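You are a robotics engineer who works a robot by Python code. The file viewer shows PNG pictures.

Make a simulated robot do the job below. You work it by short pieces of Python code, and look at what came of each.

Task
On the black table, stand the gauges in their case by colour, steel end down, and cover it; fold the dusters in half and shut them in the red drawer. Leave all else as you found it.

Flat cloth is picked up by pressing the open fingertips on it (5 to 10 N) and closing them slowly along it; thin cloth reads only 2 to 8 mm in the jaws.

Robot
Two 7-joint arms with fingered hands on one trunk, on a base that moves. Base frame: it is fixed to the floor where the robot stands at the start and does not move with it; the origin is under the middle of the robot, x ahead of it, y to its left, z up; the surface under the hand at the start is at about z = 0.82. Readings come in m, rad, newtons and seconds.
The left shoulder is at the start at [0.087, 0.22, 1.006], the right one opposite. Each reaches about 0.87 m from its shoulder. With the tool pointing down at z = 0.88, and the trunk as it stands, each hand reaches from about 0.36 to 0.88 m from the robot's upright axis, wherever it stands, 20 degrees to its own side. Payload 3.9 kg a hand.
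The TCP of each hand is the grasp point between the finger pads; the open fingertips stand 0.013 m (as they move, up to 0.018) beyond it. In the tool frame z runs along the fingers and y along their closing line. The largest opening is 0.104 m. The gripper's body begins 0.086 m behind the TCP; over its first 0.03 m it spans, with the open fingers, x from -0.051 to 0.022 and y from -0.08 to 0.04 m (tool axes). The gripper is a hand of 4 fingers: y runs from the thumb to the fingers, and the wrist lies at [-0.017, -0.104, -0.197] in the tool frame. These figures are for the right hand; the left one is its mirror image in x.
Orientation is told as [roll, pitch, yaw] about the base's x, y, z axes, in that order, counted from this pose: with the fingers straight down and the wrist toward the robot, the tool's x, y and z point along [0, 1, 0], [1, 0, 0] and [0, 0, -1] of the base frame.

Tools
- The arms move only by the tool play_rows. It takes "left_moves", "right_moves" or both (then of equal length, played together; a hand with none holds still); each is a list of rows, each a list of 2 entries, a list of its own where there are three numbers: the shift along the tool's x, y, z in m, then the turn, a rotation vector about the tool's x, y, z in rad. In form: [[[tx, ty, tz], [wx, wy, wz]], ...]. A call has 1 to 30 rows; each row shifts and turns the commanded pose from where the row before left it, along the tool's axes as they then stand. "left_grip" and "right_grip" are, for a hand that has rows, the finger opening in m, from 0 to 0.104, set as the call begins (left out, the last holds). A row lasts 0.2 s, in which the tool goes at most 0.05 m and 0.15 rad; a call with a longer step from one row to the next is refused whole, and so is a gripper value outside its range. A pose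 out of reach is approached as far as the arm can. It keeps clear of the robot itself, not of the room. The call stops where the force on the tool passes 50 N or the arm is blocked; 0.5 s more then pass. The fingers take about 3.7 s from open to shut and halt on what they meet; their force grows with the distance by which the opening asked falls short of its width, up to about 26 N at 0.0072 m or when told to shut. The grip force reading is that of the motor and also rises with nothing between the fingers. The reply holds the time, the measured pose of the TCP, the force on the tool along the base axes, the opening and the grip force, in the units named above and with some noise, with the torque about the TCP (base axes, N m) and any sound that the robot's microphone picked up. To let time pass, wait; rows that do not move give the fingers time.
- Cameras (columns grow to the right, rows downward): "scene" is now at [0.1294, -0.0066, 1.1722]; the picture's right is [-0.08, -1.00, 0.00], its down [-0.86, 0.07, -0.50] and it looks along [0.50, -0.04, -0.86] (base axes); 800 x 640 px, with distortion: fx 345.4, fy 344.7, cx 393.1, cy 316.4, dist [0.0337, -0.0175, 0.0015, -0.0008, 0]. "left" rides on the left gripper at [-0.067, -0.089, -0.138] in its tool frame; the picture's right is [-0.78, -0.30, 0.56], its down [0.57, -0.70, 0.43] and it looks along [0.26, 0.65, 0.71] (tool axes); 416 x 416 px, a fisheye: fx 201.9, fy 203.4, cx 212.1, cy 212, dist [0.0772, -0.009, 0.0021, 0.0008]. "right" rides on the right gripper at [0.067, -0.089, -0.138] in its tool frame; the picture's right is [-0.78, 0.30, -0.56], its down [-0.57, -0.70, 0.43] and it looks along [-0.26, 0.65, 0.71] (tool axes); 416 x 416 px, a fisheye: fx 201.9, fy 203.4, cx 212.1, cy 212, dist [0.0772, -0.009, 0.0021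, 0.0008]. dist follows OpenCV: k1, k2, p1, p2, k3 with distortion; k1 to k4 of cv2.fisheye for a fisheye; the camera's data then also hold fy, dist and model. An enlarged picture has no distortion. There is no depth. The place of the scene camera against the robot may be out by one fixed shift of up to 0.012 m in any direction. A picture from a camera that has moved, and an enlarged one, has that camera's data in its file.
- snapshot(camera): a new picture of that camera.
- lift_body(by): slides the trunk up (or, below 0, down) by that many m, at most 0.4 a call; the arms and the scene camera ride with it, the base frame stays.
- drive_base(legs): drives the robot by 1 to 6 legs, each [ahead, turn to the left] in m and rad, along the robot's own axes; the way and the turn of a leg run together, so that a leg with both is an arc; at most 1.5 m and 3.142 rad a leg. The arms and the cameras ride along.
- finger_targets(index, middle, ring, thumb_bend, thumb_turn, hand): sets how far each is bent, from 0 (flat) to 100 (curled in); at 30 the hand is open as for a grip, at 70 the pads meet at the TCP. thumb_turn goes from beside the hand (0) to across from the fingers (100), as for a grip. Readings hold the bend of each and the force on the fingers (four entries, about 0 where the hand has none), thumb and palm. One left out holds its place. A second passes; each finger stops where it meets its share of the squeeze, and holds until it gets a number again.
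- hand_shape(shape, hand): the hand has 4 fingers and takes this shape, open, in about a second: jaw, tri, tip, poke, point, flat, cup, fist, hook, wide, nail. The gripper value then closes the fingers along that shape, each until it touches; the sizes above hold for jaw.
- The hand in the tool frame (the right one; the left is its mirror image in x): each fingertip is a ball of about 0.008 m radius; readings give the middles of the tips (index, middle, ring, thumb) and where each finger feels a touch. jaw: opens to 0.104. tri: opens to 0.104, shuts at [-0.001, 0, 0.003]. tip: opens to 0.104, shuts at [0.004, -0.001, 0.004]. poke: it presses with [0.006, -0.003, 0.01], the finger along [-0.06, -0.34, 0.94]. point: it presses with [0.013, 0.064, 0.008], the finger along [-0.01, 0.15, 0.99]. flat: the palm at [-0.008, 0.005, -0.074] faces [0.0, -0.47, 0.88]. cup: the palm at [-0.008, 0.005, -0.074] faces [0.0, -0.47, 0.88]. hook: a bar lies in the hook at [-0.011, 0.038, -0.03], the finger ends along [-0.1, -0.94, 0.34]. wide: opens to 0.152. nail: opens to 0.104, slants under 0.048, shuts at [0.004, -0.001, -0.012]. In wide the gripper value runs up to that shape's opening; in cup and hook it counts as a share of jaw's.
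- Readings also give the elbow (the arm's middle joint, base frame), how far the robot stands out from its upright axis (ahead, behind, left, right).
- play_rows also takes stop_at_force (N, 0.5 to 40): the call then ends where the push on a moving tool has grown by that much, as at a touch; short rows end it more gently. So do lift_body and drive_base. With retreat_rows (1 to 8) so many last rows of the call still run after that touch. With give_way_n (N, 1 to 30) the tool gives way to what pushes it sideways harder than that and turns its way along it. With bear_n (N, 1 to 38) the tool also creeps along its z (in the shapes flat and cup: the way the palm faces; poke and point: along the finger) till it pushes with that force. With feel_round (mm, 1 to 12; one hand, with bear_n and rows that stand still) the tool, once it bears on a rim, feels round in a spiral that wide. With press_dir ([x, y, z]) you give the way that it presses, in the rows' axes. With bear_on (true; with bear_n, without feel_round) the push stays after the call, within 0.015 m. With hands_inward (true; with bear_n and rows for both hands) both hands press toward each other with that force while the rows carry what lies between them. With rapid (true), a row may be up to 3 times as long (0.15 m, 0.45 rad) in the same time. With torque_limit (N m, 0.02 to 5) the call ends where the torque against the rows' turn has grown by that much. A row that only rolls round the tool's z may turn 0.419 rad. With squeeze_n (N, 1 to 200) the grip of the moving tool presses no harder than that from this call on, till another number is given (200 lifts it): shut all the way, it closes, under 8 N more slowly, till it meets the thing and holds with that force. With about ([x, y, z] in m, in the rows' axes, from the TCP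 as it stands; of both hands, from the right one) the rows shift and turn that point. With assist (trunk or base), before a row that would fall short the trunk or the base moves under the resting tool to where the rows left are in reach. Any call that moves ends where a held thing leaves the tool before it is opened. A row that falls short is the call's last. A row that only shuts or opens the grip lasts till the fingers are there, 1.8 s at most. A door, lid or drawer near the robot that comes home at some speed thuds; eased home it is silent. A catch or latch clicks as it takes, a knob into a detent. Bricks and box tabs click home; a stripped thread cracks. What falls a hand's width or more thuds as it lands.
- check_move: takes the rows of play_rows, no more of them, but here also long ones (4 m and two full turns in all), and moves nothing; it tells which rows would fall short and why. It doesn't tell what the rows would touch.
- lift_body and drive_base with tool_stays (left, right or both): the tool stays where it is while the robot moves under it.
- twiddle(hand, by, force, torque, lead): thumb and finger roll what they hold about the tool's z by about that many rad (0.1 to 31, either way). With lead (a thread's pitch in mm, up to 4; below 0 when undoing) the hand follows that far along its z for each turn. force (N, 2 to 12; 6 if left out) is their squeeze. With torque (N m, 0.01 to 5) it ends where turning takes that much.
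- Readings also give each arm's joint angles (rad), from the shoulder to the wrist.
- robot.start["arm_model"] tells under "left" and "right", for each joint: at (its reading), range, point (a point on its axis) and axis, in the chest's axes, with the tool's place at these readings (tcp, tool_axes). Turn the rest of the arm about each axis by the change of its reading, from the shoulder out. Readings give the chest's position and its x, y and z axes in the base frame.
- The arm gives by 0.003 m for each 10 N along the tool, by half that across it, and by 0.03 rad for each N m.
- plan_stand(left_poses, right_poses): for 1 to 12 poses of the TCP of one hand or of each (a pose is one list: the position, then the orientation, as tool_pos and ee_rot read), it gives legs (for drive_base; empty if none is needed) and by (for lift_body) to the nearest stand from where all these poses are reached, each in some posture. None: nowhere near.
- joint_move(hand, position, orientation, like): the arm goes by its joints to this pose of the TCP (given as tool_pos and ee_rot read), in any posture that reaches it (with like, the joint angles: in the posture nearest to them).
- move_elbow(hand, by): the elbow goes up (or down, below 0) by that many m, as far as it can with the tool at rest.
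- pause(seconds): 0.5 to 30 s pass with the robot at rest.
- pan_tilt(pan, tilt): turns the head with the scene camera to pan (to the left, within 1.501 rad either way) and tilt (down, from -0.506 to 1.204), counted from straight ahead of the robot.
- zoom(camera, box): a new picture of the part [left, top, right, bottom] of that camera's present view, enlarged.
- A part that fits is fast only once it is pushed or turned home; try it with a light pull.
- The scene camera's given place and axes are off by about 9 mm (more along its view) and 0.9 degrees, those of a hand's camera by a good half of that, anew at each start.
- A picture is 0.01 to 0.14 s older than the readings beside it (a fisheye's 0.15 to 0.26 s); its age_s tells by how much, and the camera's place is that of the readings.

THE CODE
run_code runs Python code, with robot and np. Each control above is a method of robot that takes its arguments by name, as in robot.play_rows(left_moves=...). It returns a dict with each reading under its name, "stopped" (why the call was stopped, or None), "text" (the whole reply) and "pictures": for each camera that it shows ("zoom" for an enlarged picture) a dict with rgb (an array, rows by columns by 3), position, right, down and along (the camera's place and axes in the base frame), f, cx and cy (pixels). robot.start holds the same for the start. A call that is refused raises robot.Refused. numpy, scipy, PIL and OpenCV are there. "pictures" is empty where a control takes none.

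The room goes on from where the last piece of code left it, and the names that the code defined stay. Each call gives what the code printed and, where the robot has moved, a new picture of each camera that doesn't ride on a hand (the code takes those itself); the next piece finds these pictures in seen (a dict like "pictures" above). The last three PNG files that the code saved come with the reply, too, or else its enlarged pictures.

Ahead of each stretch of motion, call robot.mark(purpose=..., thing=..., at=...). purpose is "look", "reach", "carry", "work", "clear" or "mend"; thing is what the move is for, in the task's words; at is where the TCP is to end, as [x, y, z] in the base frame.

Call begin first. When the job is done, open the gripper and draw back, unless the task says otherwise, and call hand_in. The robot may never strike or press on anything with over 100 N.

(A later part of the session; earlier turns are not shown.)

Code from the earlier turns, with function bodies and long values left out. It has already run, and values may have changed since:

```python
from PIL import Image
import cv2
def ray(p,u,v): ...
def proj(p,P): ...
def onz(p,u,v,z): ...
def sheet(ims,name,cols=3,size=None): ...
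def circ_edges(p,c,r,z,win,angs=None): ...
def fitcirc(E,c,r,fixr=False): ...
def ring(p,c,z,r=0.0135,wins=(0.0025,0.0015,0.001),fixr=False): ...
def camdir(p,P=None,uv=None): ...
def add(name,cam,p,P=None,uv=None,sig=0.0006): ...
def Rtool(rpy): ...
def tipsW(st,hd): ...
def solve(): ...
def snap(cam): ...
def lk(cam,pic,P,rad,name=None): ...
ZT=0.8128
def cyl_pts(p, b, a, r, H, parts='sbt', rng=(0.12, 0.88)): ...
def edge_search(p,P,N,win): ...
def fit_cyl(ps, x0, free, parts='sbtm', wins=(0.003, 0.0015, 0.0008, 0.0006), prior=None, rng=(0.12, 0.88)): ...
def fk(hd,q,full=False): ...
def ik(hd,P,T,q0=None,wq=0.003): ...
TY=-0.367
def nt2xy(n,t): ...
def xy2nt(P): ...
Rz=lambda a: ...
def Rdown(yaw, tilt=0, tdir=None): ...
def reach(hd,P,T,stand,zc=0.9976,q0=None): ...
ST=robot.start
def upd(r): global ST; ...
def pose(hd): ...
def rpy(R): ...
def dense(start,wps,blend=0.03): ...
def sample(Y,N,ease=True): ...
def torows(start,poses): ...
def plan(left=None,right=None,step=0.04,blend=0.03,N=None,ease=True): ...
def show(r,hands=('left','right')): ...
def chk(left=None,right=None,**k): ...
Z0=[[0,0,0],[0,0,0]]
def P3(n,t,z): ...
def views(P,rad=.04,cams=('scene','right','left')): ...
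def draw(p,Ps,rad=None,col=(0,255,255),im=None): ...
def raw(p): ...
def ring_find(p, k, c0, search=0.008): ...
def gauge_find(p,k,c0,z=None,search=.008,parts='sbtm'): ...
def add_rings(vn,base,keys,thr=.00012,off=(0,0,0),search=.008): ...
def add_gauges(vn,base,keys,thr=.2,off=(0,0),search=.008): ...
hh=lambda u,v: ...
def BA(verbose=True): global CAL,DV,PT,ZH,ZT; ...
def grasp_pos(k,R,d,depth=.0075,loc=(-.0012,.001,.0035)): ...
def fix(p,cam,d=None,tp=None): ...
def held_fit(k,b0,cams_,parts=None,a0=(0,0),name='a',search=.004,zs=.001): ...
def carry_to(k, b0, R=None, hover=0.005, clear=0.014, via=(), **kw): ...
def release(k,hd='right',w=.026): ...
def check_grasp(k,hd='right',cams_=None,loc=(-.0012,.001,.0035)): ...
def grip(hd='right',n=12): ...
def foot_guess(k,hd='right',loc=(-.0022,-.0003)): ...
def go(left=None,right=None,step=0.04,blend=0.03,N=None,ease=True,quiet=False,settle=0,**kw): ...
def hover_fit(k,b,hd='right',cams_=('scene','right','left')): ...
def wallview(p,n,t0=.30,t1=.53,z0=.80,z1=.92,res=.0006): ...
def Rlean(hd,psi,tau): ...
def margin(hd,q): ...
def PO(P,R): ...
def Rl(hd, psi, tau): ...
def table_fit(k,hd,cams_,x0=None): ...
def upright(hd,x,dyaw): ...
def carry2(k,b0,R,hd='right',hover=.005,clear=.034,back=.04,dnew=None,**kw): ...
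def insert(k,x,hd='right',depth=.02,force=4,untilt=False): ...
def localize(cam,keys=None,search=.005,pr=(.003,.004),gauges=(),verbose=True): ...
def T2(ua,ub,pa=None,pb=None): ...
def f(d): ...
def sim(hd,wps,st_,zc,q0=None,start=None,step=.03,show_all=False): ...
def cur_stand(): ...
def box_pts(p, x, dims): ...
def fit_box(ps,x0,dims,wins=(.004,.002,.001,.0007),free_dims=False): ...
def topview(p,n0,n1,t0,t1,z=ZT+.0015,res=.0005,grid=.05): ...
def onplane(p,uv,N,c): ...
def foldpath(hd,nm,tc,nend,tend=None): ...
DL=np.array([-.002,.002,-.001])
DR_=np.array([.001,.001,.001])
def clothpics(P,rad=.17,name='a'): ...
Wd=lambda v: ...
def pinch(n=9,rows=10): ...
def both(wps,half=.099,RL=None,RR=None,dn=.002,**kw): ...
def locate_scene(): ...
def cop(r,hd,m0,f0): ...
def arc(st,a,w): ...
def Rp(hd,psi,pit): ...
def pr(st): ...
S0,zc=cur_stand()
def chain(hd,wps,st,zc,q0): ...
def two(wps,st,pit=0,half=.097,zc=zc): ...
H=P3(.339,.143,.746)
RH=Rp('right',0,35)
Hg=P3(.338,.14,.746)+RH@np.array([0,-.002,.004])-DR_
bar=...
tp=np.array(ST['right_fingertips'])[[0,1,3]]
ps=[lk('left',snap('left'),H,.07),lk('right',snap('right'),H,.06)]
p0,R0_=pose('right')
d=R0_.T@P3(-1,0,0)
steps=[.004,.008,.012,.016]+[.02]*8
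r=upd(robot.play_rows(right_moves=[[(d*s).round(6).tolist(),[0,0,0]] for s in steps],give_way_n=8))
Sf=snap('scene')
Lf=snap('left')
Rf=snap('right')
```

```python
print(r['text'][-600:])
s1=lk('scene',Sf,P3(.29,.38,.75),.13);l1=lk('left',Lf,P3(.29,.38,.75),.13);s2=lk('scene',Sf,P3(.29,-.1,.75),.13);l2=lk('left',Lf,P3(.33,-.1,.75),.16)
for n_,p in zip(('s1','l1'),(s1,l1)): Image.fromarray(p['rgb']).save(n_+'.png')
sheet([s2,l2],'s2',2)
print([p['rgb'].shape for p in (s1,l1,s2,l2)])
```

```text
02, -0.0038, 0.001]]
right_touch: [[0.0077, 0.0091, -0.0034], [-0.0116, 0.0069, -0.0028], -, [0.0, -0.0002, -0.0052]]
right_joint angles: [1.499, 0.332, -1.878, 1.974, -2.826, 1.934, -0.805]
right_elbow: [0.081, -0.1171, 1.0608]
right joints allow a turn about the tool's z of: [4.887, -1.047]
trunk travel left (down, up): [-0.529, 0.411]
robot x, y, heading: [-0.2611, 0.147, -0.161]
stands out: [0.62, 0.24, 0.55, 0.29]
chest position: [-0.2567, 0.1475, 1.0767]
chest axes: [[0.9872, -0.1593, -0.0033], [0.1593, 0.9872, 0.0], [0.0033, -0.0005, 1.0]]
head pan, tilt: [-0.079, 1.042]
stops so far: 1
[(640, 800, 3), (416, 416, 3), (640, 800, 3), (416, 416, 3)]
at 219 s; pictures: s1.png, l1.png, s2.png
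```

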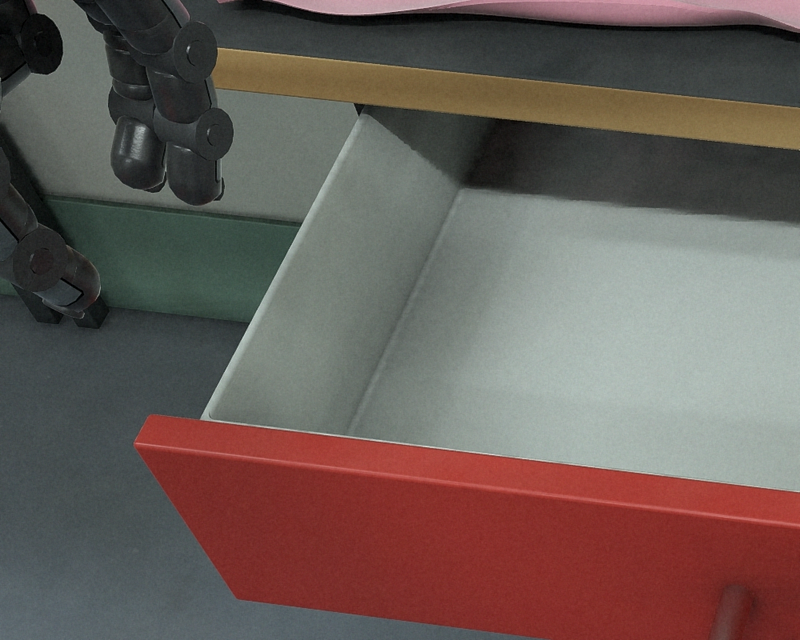

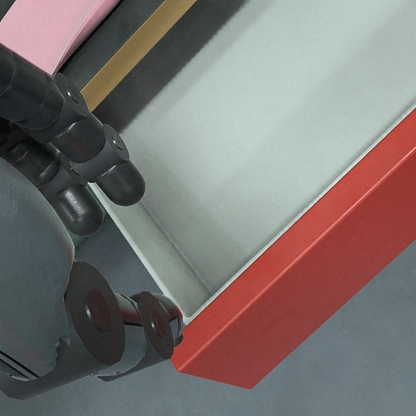

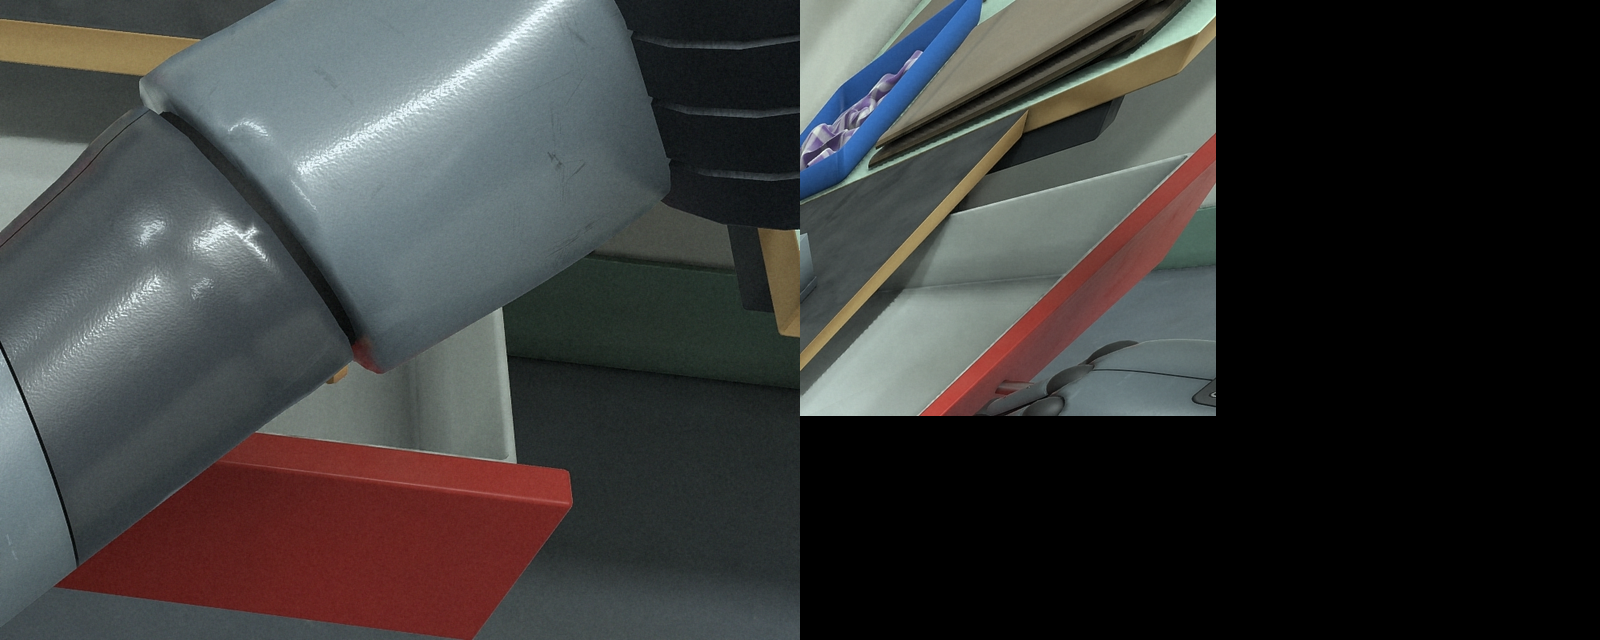

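```python
def ntz(P): return np.r_[xy2nt(P),P[2]]
def line_n(obs):
    A=[];b=[]
    for p,u,v in obs:
        o,d=ray(p,u,v);o=ntz(o);d=ntz(d);nn=np.array([-d[2],d[1]]);nn/=np.linalg.norm(nn);A.append(nn);b.append(nn@o[1:])
    x,res,*_=np.linalg.lstsq(np.array(A),np.array(b),rcond=None);return x.round(4),(np.array(A)@x-b).round(4)
print('left top',line_n([(s1,208,417),(s1,363,112),(l1,183,317),(l1,92,184)]))
print('left floor',line_n([(s1,352,430),(s1,462,187),(l1,210,292),(l1,140,202)]))
print('right top',line_n([(s2,512,458),(s2,498,310),(l2,387,156),(l2,153,213)]))
print('right floor',line_n([(s2,420,445),(s2,410,345),(l2,260,276),(l2,100,288)]))
for z in(.79,.795):
    print(z,[ntz(onz(s1,u,v,z)).round(3) for u,v in[(150,416),(135,443),(208,417),(790,491)]],[ntz(onz(s2,u,v,z)).round(3) for u,v in[(569,470),(572,505),(512,458)]])
    print([ntz(onz(l1,u,v,z)).round(3) for u,v in[(185,320),(410,110),(177,371)]])
```

```text
left top (array([0.4222, 0.7871]), array([ 0.0002, -0.0002, -0.0008,  0.0008]))
left floor (array([0.4201, 0.7059]), array([-0.    ,  0.    , -0.0002,  0.0002]))
right top (array([-0.1319,  0.7874]), array([-0.0001,  0.0001, -0.0015,  0.0015]))
right floor (array([-0.1293,  0.7087]), array([ 0.0007, -0.0007, -0.0022,  0.0021]))
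0.79 [array([0.204, 0.441, 0.79 ]), array([0.192, 0.441, 0.79 ]), array([0.207, 0.42 , 0.79 ]), array([0.204, 0.204, 0.79 ])] [array([ 0.201, -0.15 ,  0.79 ]), array([ 0.187, -0.149,  0.79 ]), array([ 0.204, -0.131,  0.79 ])]
[array([0.212, 0.422, 0.79 ]), array([0.209, 0.27 , 0.79 ]), array([0.195, 0.441, 0.79 ])]
0.795 [array([0.2  , 0.437, 0.795]), array([0.188, 0.437, 0.795]), array([0.203, 0.416, 0.795]), array([0.2  , 0.203, 0.795])] [array([ 0.197, -0.147,  0.795]), array([ 0.183, -0.147,  0.795]), array([ 0.2  , -0.128,  0.795])]
[array([0.21 , 0.421, 0.795]), array([0.206, 0.272, 0.795]), array([0.193, 0.439, 0.795])]
at 219 s; pictures: none, as the robot has not moved
```

```python
B=(-0.2611-.002*np.cos(.16),0.147,-0.160);B=(-.2611+.002,.147,-.160);print(pr(B))
def front_n(st):
    # farthest n of the body bound (x=0.127, |y|<0.2) over the handle's t span and over the front's span
    out=[]
    ys=np.linspace(-.2,.2,41);Pn=np.array([xy2nt(np.array(st[:2])+Rz(st[2])[:2,:2]@[.127,y]) for y in ys])
    h=Pn[(Pn[:,1]>.055)&(Pn[:,1]<.23),0].max();f=Pn[(Pn[:,1]>-.15)&(Pn[:,1]<.44),0].max()
    return min(.332-h,.377-f)
for name,n_,t_ in(('blue',.648,.033),('cream',.665,.312)):
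  for pit in(0,5):
    best=[]
    for w_ in np.arange(-.35,.21,.05):
        for a_ in np.arange(.12,.26,.005):
            A=arc(B,a_,w_);ok=True
            for hd,s,q in(('left',1,[1.15,.79,-.52,1.34,1.1,-1.43,.15]),('right',-1,[1.66,.59,-1.13,1.09,-1.98,1.37,-2.3])):
                qq,e=reach(hd,P3(n_,t_+s*.095,.832),Rp(hd,12,pit),A,zc,np.array(q))
                if e>5e-4 or qq[3]<.4: ok=False;break
            if ok: best.append((round(front_n(A),3),round(a_,3),round(w_,2),pr(A)));break
    best.sort(key=lambda x:-x[0]);print(name,pit,best[:3])
```

```text
[-0.295  0.044  0.207]
blue 0 [(np.float64(0.341), np.float64(0.16), np.float64(-0.15), array([-0.136,  0.065,  0.057])), (np.float64(0.34), np.float64(0.16), np.float64(-0.1), array([-0.137,  0.069,  0.107])), (np.float64(0.331), np.float64(0.17), np.float64(-0.2), array([-0.126,  0.062,  0.007]))]
blue 5 [(np.float64(0.36), np.float64(0.14), np.float64(-0.1), array([-0.156,  0.066,  0.107])), (np.float64(0.356), np.float64(0.145), np.float64(-0.15), array([-0.151,  0.063,  0.057])), (np.float64(0.351), np.float64(0.15), np.float64(-0.2), array([-0.146,  0.06 ,  0.007]))]
cream 0 [(np.float64(0.298), np.float64(0.2), np.float64(-0.05), array([-0.098,  0.08 ,  0.157])), (np.float64(0.296), np.float64(0.2), np.float64(-0.0), array([-0.099,  0.085,  0.207])), (np.float64(0.285), np.float64(0.215), np.float64(-0.1), array([-0.082,  0.078,  0.107]))]
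cream 5 [(np.float64(0.313), np.float64(0.185), np.float64(-0.05), array([-0.113,  0.078,  0.157])), (np.float64(0.311), np.float64(0.185), np.float64(-0.0), array([-0.114,  0.082,  0.207])), (np.float64(0.3), np.float64(0.2), np.float64(-0.1), array([-0.097,  0.075,  0.107]))]
at 219 s; pictures: none, as the robot has not moved
```

```python
d=pose('right')[1].T@P3(-1,0,0)
rows=[[(d*s).round(6).tolist(),[0,0,0]] for s in [.015]*6]
print(robot.check_move(right_moves=rows)['text'])
r=upd(robot.play_rows(right_moves=rows,give_way_n=8,stop_at_force=14));show(r,['right']);print(r['right_fingertips'],r['right_moment'])
print(ntz(pose('right')[0]).round(4))
```

```text
every row is in reach
right fingertips at the last pose, as now bent (base frame): [[0.105, 0.117, 0.743], [0.097, 0.1, 0.74], [0.045, 0.099, 0.79], [0.091, 0.113, 0.737]]
t 223.4 stopped: None
  right [0.1032 0.1094 0.7363] [ 0.007 -0.609 -0.375] F [15.5, -8.1, -6.0] w 0.0011 gf 26.6 ff [13.3, 12.5, 0.1, 0.0, 20.8, 0.1] q [ 1.72 -0.03 -1.99  1.96 -2.42  2.01 -0.43]
  >> right joints allow a turn about the tool's z of: [4.538, -0.349] | stops so far: 1
[[0.008, 0.0092, 0.0038], [-0.0108, 0.0061, 0.0042], [-0.0298, -0.0052, -0.0637], [-0.0002, -0.0038, 0.001]] [0.09, 0.11, 0.01]
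[0.0571 0.1391 0.7363]
at 223 s; pictures: scene
```

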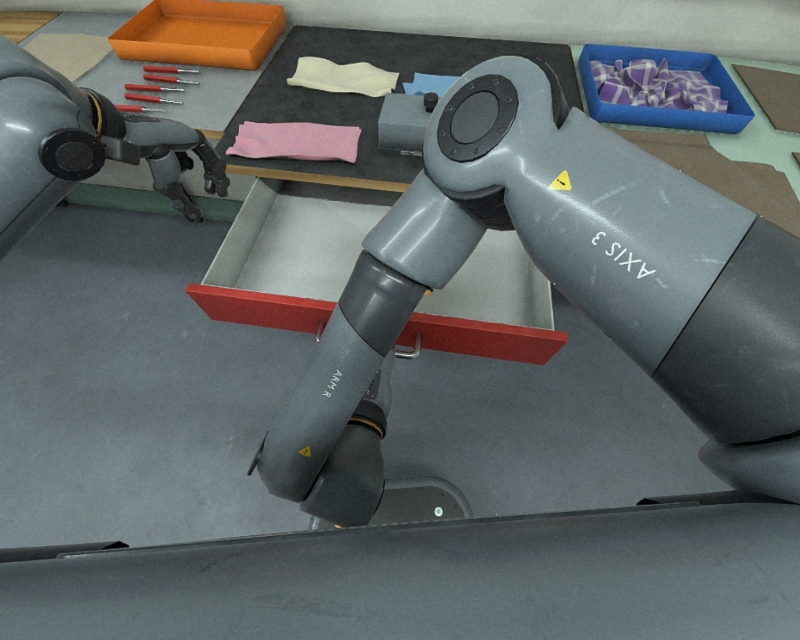

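```python
RL3,RR3=Rp('left',12,3),Rp('right',12,3)
gl=P3(.406,.447,.846)-DL;gr=P3(.420,.257,.844)-DR_
p0,R0_=pose('right')
wr=[(p0+P3(-.004,0,.03),R0_),(p0+P3(-.002,0,.08),Rp('right',2,30)),(P3(.16,.17,.875),Rp('right',6,18)),(gr+P3(-.03,0,.04),RR3),(gr,RR3)]
wl=[(gl+P3(-.03,0,.045),RL3),(gl,RL3)]
chk(left=wl,right=wr)
robot.mark(purpose='clear',thing='red drawer handle',at=(p0+P3(0,0,.08)).tolist())
r=upd(robot.play_rows(right_moves=[[(R0_.T@P3(.003,0,0)).round(5).tolist(),[0,0,0]],Z0,Z0,Z0,Z0],right_grip=.032));show(r,['right']);print(ntz(pose('right')[0]).round(4))
ps=[lk('right',snap('right'),pose('right')[0],.06)]
sheet(ps,'h',1,600)
```

```text
15 rows: right hand would fall short: row 2, 3 (row 2: the arm would meet the robot's body; short by 0.012 m and 0.017 rad; another posture of the arm reaches the last pose; with assist the robot looks for a place from which the rows are in reach)
left fingertips at the last pose, as now bent (base frame): [[0.555, 0.249, 0.847], [0.566, 0.266, 0.847], [0.547, 0.301, 0.903], [0.518, 0.284, 0.845]]
right fingertips at the last pose, as now bent (base frame): [[0.485, 0.1, 0.843], [0.479, 0.082, 0.843], [0.461, 0.065, 0.91], [0.47, 0.094, 0.845]]
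t 224.9 stopped: None
  right [0.0971 0.1119 0.7399] [ 0.002 -0.606 -0.37 ] F [-0.2, 0.1, 0.4] w 0.0346 gf 0.0 ff [0.1, 0.1, 0.0, 0.0, 0.0, 0.0] q [ 1.75 -0.04 -1.98  1.96 -2.39  2.   -0.42]
  >> right joints allow a turn about the tool's z of: [4.538, -0.349] | stops so far: 1
[0.0505 0.1393 0.7399]
at 225 s; pictures: scene, h.png
```

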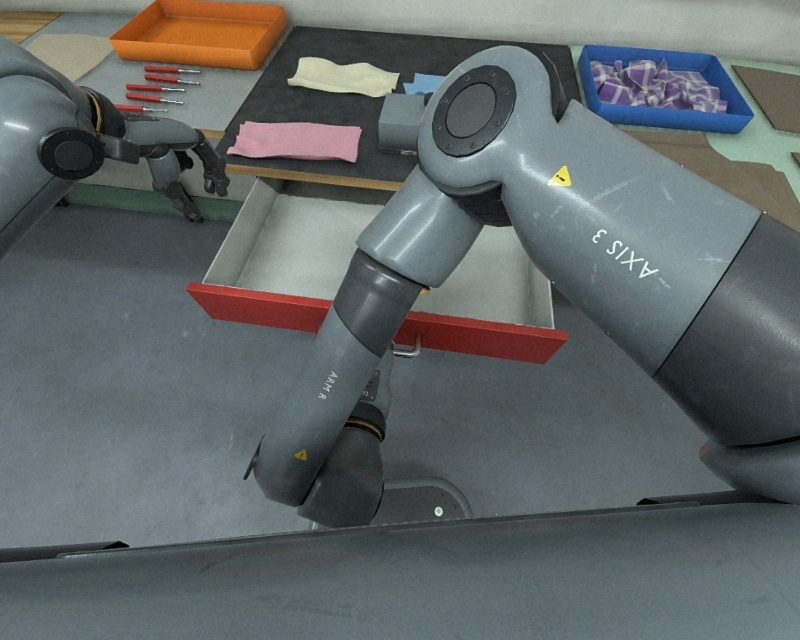

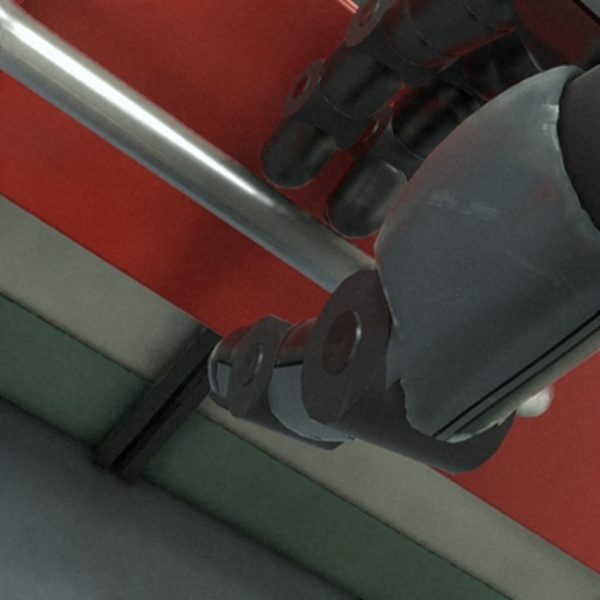

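```python
p0,R0_=pose('right')
wr=[(p0+P3(0,0,.025),Rp('right',0,29)),(p0+P3(.003,0,.075),Rp('right',2,18)),(P3(.13,.16,.865),Rp('right',5,11)),(gr+P3(-.03,0,.04),RR3),(gr,RR3)]
RW,PS=plan(wl,wr,blend=.03);t_=robot.check_move(left_moves=RW['left'],right_moves=RW['right'])['text'];print(t_)
if t_.startswith('every row'):
    robot.mark(purpose='reach',thing='pink duster (folded)',at=((gl+gr)/2).tolist())
    r=go(left=wl,right=wr,left_grip=.05,right_grip=.05,settle=2)
    M0={hd:(np.array(r[hd+'_moment']),np.array(r[hd+'_wrist_force'])) for hd in('left','right')}
    a,Lf,Rf=clothpics(P3(.45,.35,ZT),.2)
    def tv(p,*A,**k):
        im=topview(p,*A,res=.0006,**k)
        for hd in('left','right'):
            for X in tipsW(ST,hd)[[0,1,3]]:
                n_,t_=xy2nt(X+(DL if hd=='left' else DR_));cv2.circle(im,(int((A[3]-t_)/.0006),int((A[1]-n_)/.0006)),13,(0,255,255),1)
        return im
    sheet([tv(p,.33,.60,.16,.53) for p in (a,Lf,Rf)],'tv2',3)
```

```text
every row is in reach
left fingertips at the last pose, as now bent (base frame): [[0.558, 0.248, 0.845], [0.568, 0.264, 0.845], [0.549, 0.299, 0.901], [0.52, 0.283, 0.843]]
right fingertips at the last pose, as now bent (base frame): [[0.509, 0.093, 0.842], [0.506, 0.074, 0.842], [0.468, 0.061, 0.899], [0.458, 0.092, 0.84]]
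t 228.4 stopped: None
  left [0.5415 0.2695 0.8478] [ 0.004 -0.051 -0.58 ] F [0.3, -0.3, -0.2] w 0.0482 gf 0.1 ff [0.0, 0.1, 0.1, 0.1, 0.0, 0.0] q [ 0.98  0.7  -0.58  1.11  1.05 -1.07 -0.05]
  right [0.4828 0.088  0.8436] [ 0.    -0.054 -0.155] F [-0.3, -0.1, 0.2] w 0.0486 gf 0.1 ff [0.0, 0.0, 0.0, 0.0, 0.1, 0.0] q [ 1.66  0.3  -1.66  0.67 -1.74  0.88 -2.26]
  >> left joints allow a turn about the tool's z of: [0.524, -0.698] | right joints allow a turn about the tool's z of: [0.524, -0.349] | stops so far: 1
at 228 s; pictures: scene, a.png, tv2.png
```

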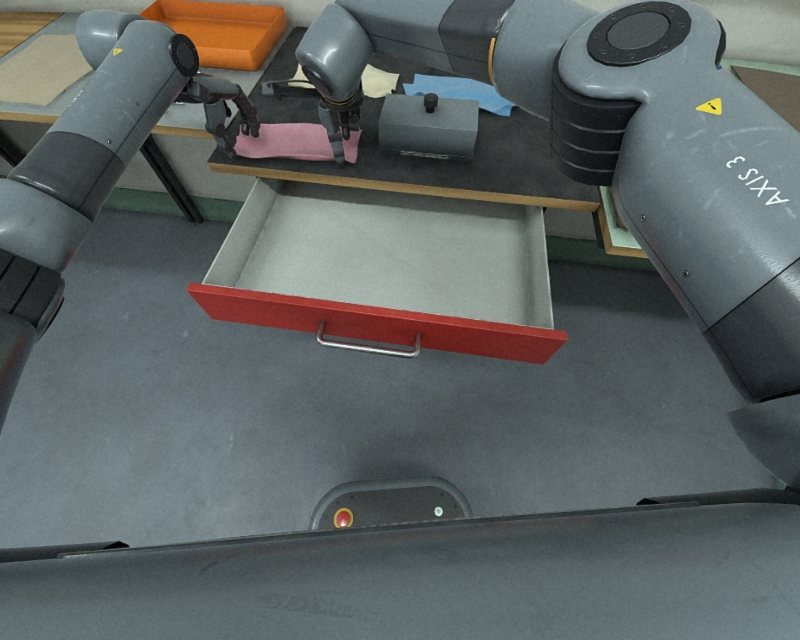

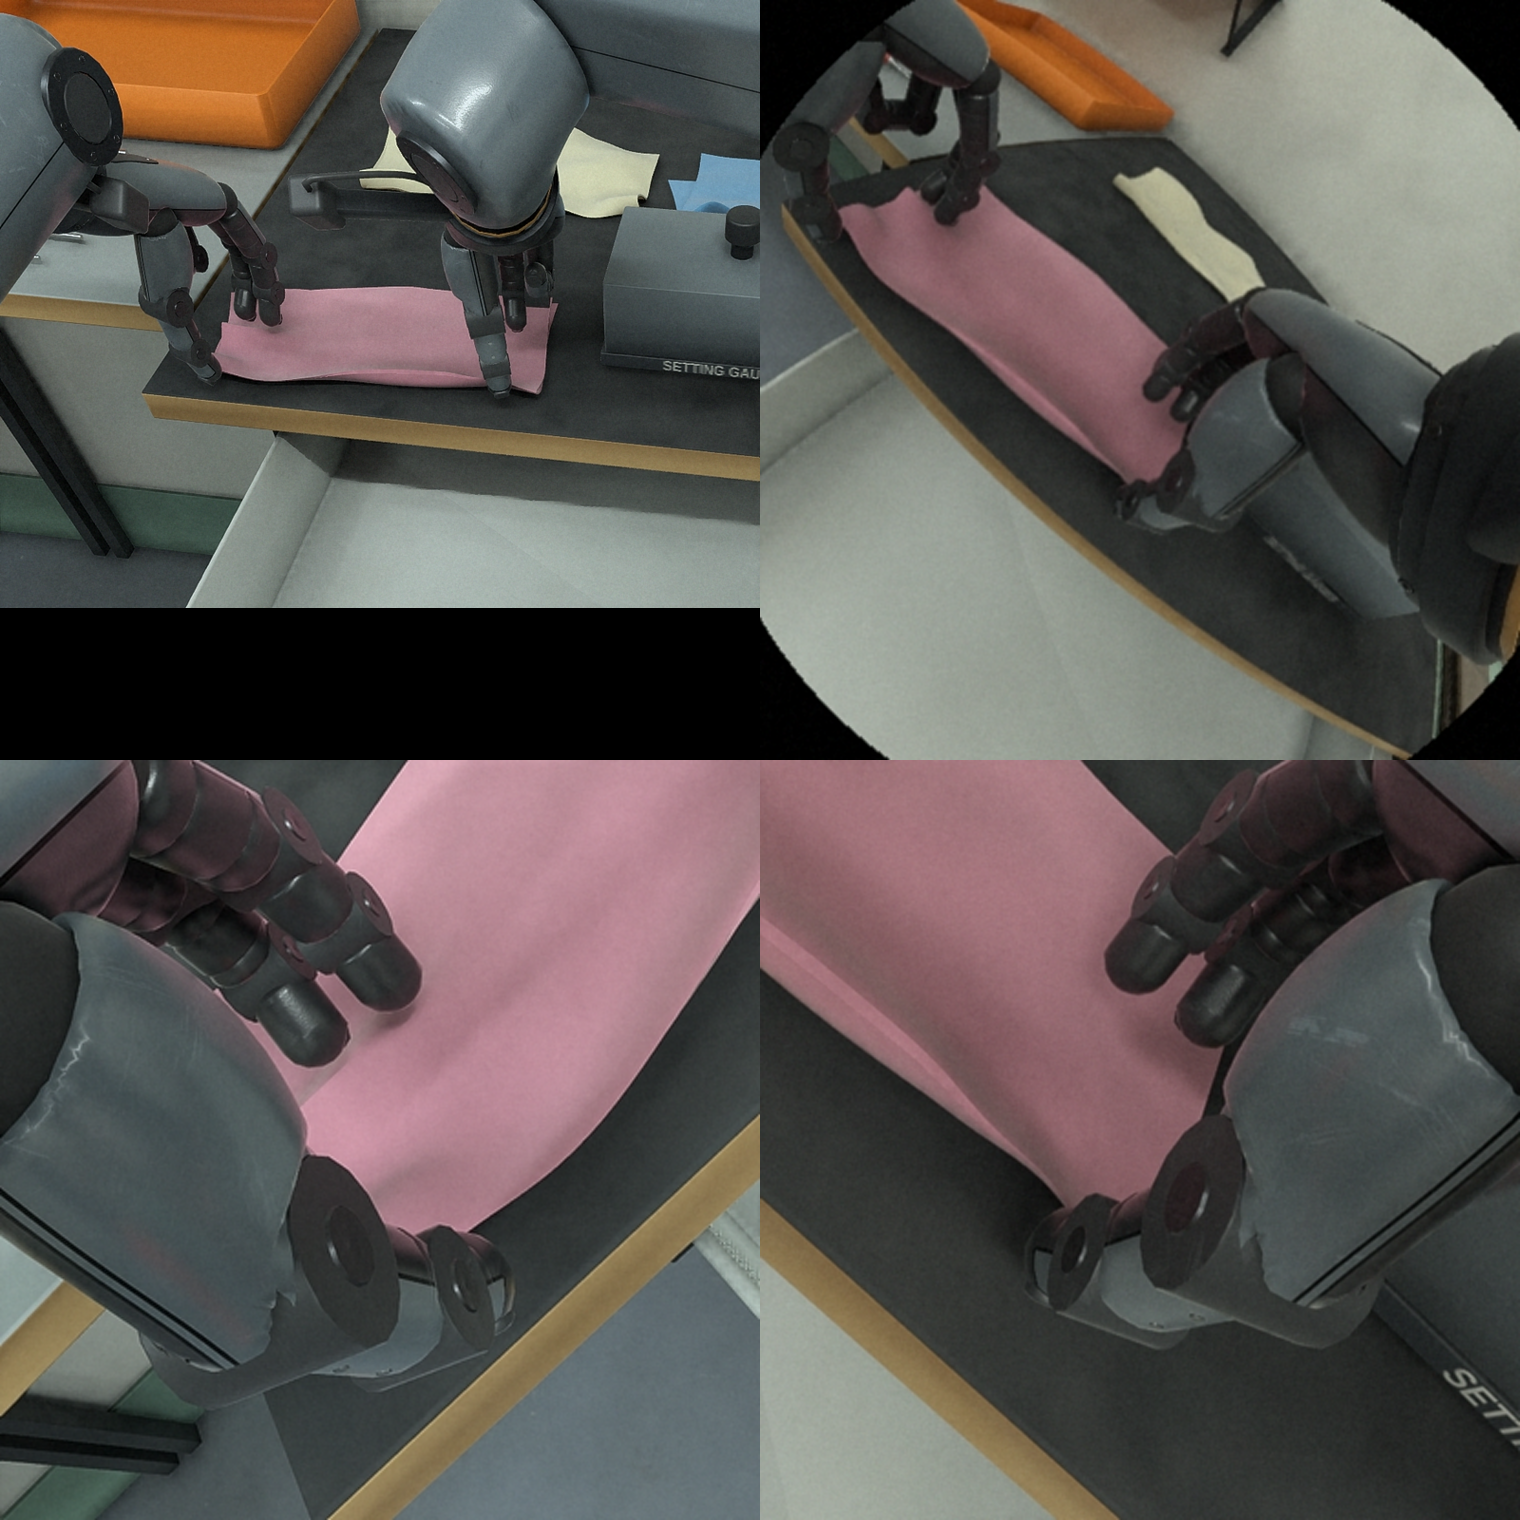

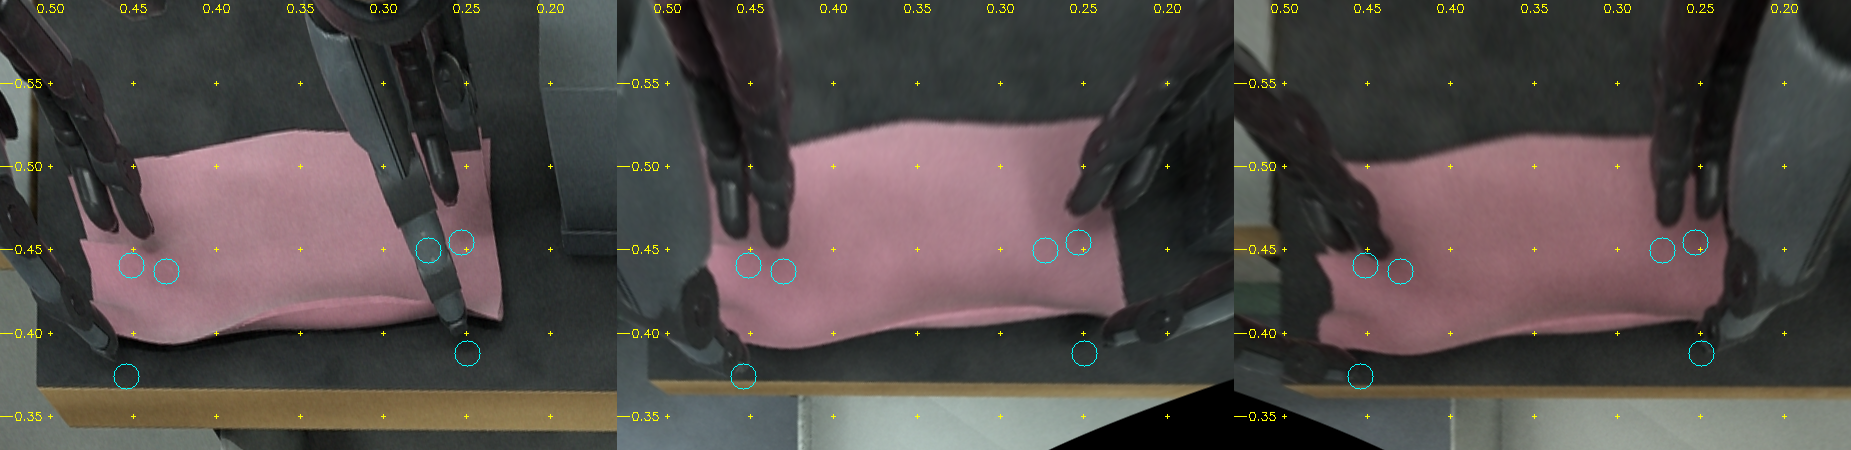

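```python
robot.mark(purpose='reach',thing='pink duster (pinch the crease)',at=P3(.417,.352,.832).tolist())
r=go(left=[(P3(.412,.447,.8345)-DL,RL3)],right=[(P3(.424,.258,.8335)-DR_,RR3)],N=2,ease=False)
r=upd(robot.play_rows(left_moves=[Z0]*3,right_moves=[Z0]*3,bear_n=6));show(r)
for hd in M0: print(hd,cop(r,hd,*M0[hd]))
r=upd(robot.play_rows(left_moves=[Z0]*10,right_moves=[Z0]*10,bear_n=6,left_grip=0.,right_grip=0.,squeeze_n=20));show(r);print(r['left_fingertips'],r['right_fingertips'])
a,Lf,Rf=clothpics(P3(.45,.35,ZT),.2)
sheet([tv(p,.33,.60,.16,.53) for p in (a,Lf,Rf)],'tv2',3)
```

```text
t 229.3 stopped: None
  left [0.547  0.267  0.8353] [-0.005 -0.054 -0.569] F [0.3, -0.2, 0.0] w 0.0482 gf 0.0 ff [0.1, 0.1, 0.0, 0.1, 0.0, 0.0] q [ 0.99  0.67 -0.59  1.06  1.05 -1.04 -0.06]
  right [0.4875 0.089  0.833 ] [ 0.002 -0.054 -0.155] F [-0.6, -0.2, 0.1] w 0.0486 gf 0.0 ff [0.0, 0.0, 0.0, 0.0, 0.0, 0.0] q [ 1.64  0.26 -1.65  0.61 -1.73  0.87 -2.29]
  >> left joints allow a turn about the tool's z of: [0.349, -0.698] | right joints allow a turn about the tool's z of: [0.349, -0.349] | stops so far: 1
t 230.4 stopped: None
  left [0.5469 0.2673 0.8349] [-0.004 -0.053 -0.569] F [1.1, -0.3, 6.2] w 0.0497 gf 0.0 ff [0.0, 0.1, 0.0, 0.1, 6.3, 0.0] q [ 1.    0.66 -0.59  1.05  1.05 -1.04 -0.07]
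  right [0.4867 0.0883 0.8291] [ 0.002 -0.054 -0.155] F [-0.6, 0.5, 4.3] w 0.049 gf 0.0 ff [0.0, 0.0, 0.0, 0.0, 4.1, 0.0] q [ 1.63  0.25 -1.65  0.6  -1.73  0.86 -2.3 ]
  >> left joints allow a turn about the tool's z of: [0.349, -0.698] | right joints allow a turn about the tool's z of: [0.349, -0.349] | stops so far: 1
left (array([-0.006, -0.035]), array([0.8, 0. , 6.4]))
right (array([-0.001, -0.029]), array([-0.3,  0.6,  4.1]))
t 234.9 stopped: None
  left [0.5457 0.2645 0.8345] [-0.004 -0.06  -0.571] F [-0.9, -2.6, 6.5] w 0.0 gf 20.4 ff [0.1, 0.0, 0.0, 0.1, 1.1, 0.1] q [ 0.99  0.66 -0.59  1.06  1.04 -1.03 -0.07]
  right [0.4859 0.0891 0.8296] [ 0.002 -0.056 -0.154] F [-1.5, 1.4, 5.1] w 0.0 gf 19.8 ff [0.0, 0.0, 0.0, 0.0, 0.0, 0.0] q [ 1.63  0.25 -1.66  0.6  -1.74  0.86 -2.3 ]
  >> left joints allow a turn about the tool's z of: [0.349, -0.698] | right joints allow a turn about the tool's z of: [0.349, -0.349] | stops so far: 1
[[-0.0069, 0.0004, 0.004], [0.011, 0.0009, 0.0041], [0.0302, -0.0051, -0.0639], [-0.0012, -0.0139, 0.004]] [[0.0063, 0.0024, 0.0031], [-0.0106, 0.0001, 0.0035], [-0.0298, -0.0037, -0.0642], [0.0007, -0.0134, 0.0027]]
at 235 s; pictures: scene, a.png, tv2.png
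```

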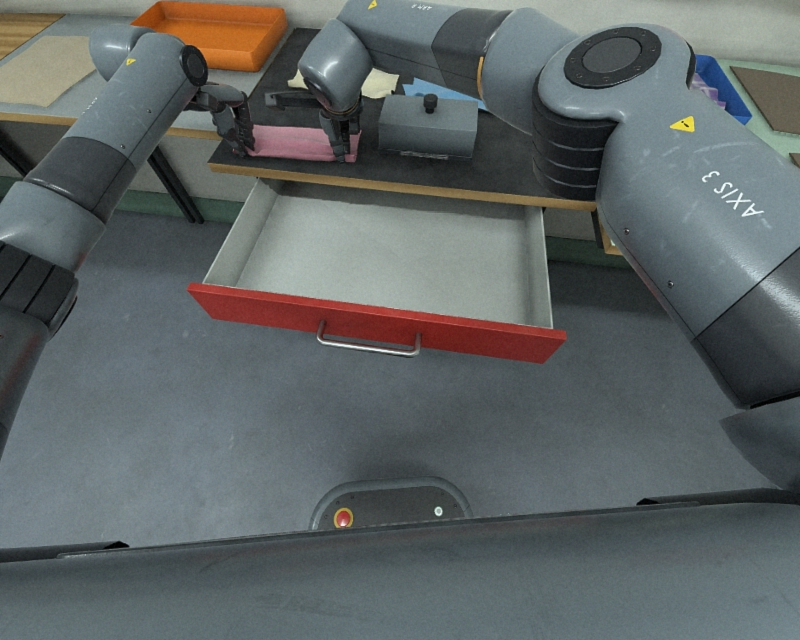

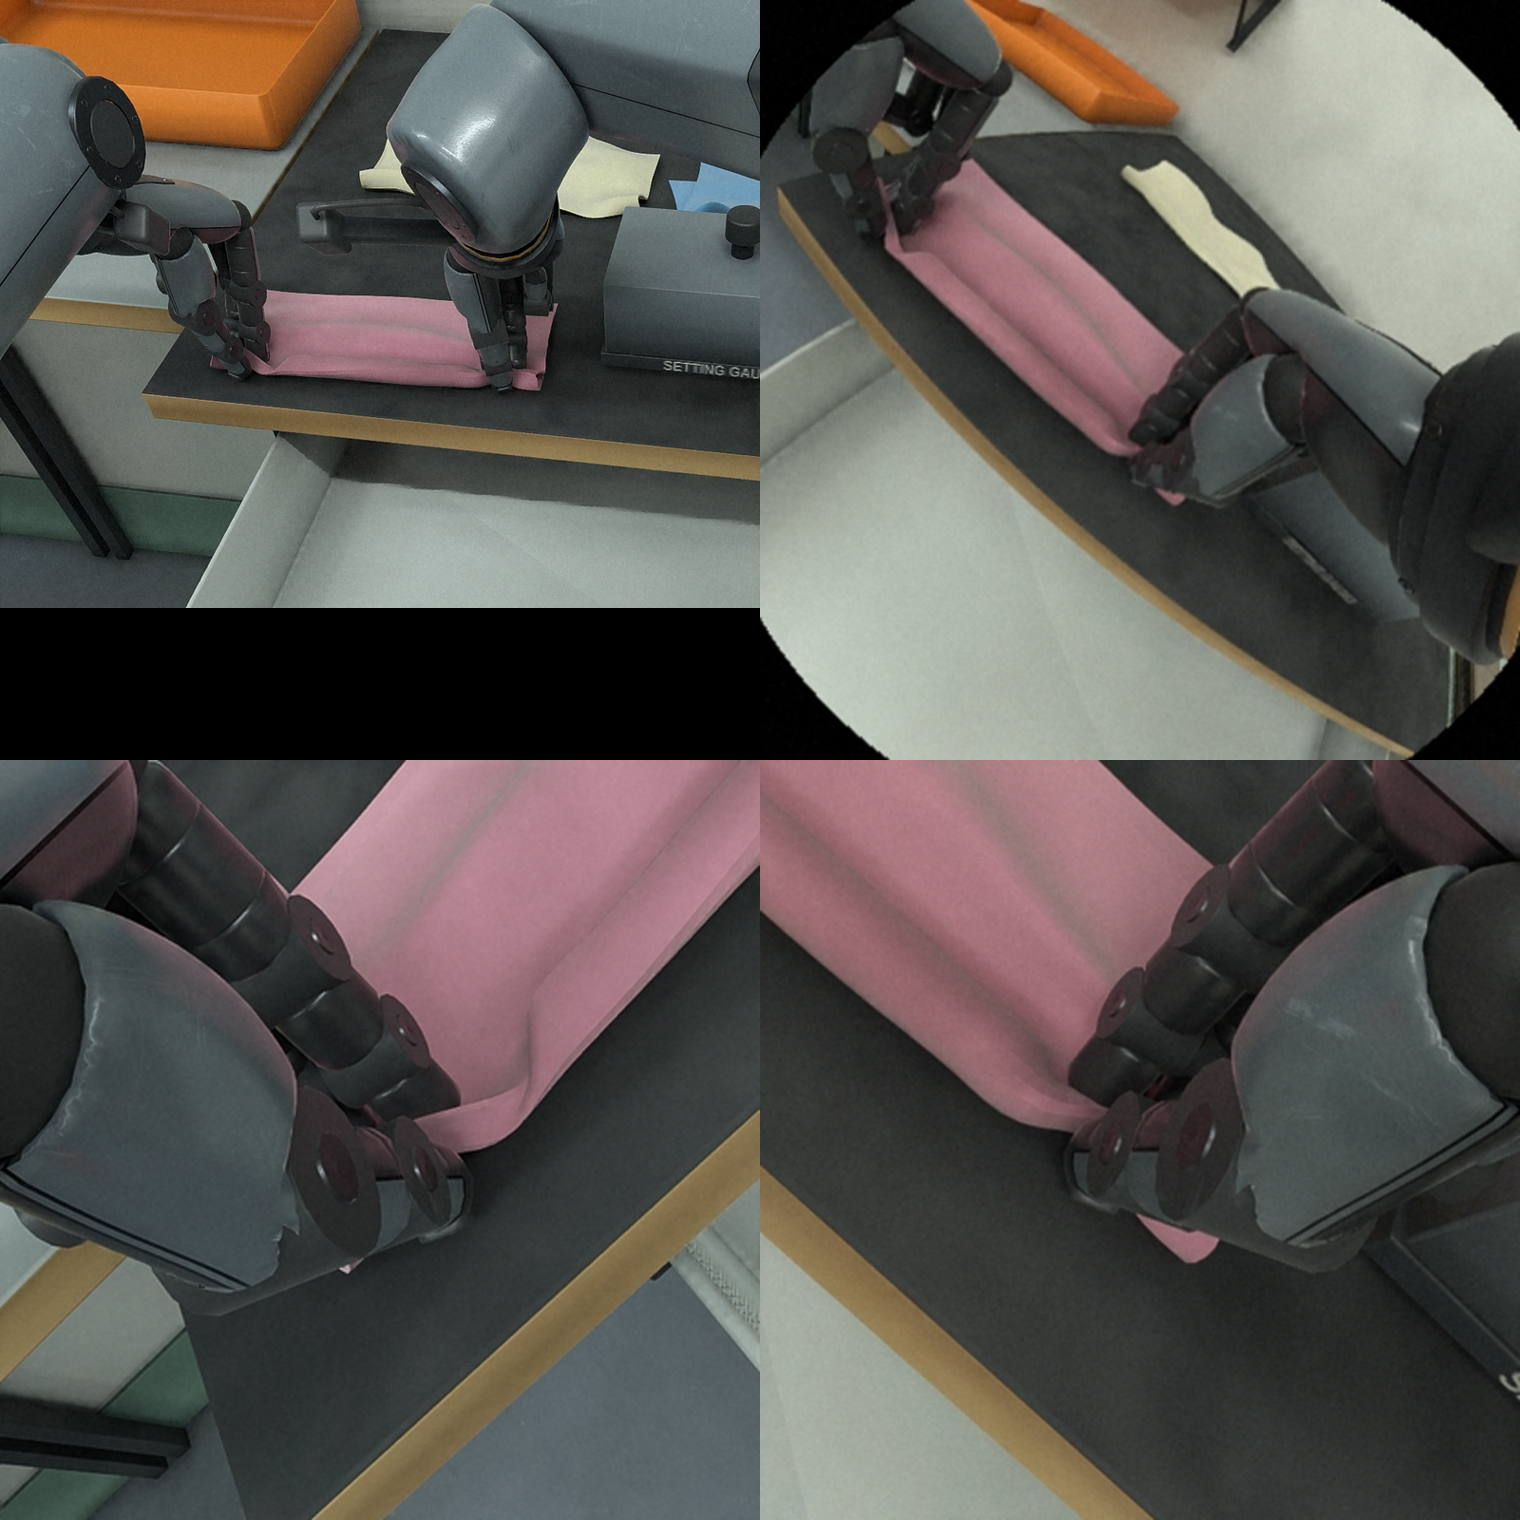

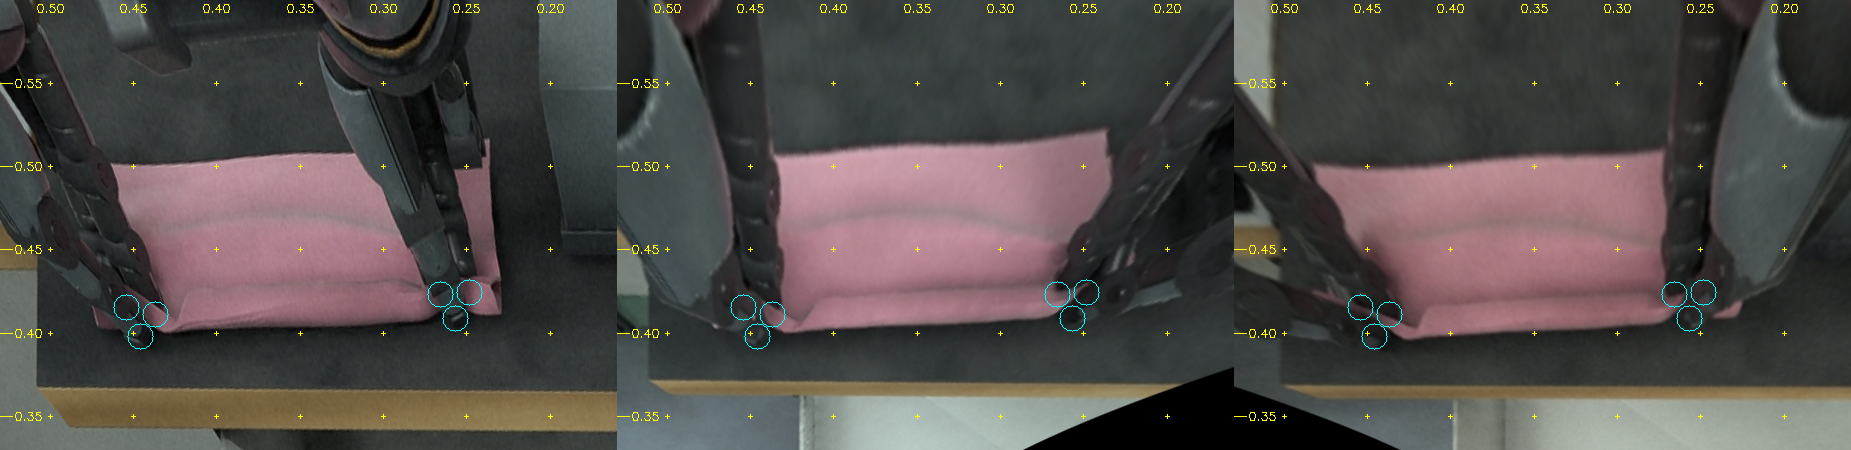

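```python
robot.mark(purpose='carry',thing='pink duster',at=P3(.195,.275,.724).tolist())
wps=[(.422,.352,.88),(.415,.345,.955),(.36,.295,.962),(.335,.275,.93),(.332,.275,.875)]
r=both(wps,half=.094,RL=RL3,RR=RR3,dn=-.003,step=.03,blend=.04,settle=2)
a,Lf,Rf=clothpics(P3(.33,.275,.81),.19)
def sideview(p,n,t0,t1,z0,z1,res=.0005):
    Zz,Tt=np.meshgrid(np.arange(z1,z0,-res),np.arange(t1,t0,-res),indexing='ij')
    P=np.c_[n*np.cos(TY)-Tt.ravel()*np.sin(TY),n*np.sin(TY)+Tt.ravel()*np.cos(TY),Zz.ravel()]
    uv=proj(p,P).astype(np.float32);im=cv2.remap(p['rgb'],uv[:,0].reshape(Zz.shape),uv[:,1].reshape(Zz.shape),cv2.INTER_LINEAR)
    for z in np.arange(np.ceil(z0/.025)*.025,z1,.025):
        y=int((z1-z)/res);cv2.putText(im,'%.3f'%z,(2,y+4),0,.4,(255,255,0),1)
        for t in np.arange(np.ceil(t0/.05)*.05,t1,.05): cv2.drawMarker(im,(int((t1-t)/res),y),(255,255,0),cv2.MARKER_CROSS,5,1)
    for t in np.arange(np.ceil(t0/.05)*.05,t1,.05): cv2.putText(im,'%.2f'%t,(int((t1-t)/res)-14,12),0,.4,(255,255,0),1)
    return im
sheet([sideview(p,.325,.11,.44,.71,.91,.0006) for p in(a,Lf,Rf)],'tv2',3)
```

```text
t 237.9 stopped: None
  left [0.4423 0.226  0.871 ] [ 0.    -0.045 -0.579] F [-0.3, -2.9, -0.1] w 0.0 gf 19.9 ff [0.0, 0.0, 0.0, 0.0, 0.0, 0.0] q [ 0.76  0.82 -0.54  1.69  0.92 -1.22  0.29]
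  right [0.3755 0.0489 0.8695] [-0.004 -0.047 -0.164] F [0.4, 2.2, 0.2] w 0.0 gf 20.1 ff [0.0, 0.0, 0.0, 0.0, 0.0, 0.0] q [ 1.78  0.72 -1.71  1.42 -1.88  0.98 -1.88]
  >> left joints allow a turn about the tool's z of: [1.396, -0.873] | right joints allow a turn about the tool's z of: [1.571, -0.698] | stops so far: 1
at 238 s; pictures: scene, a.png, tv2.png
```

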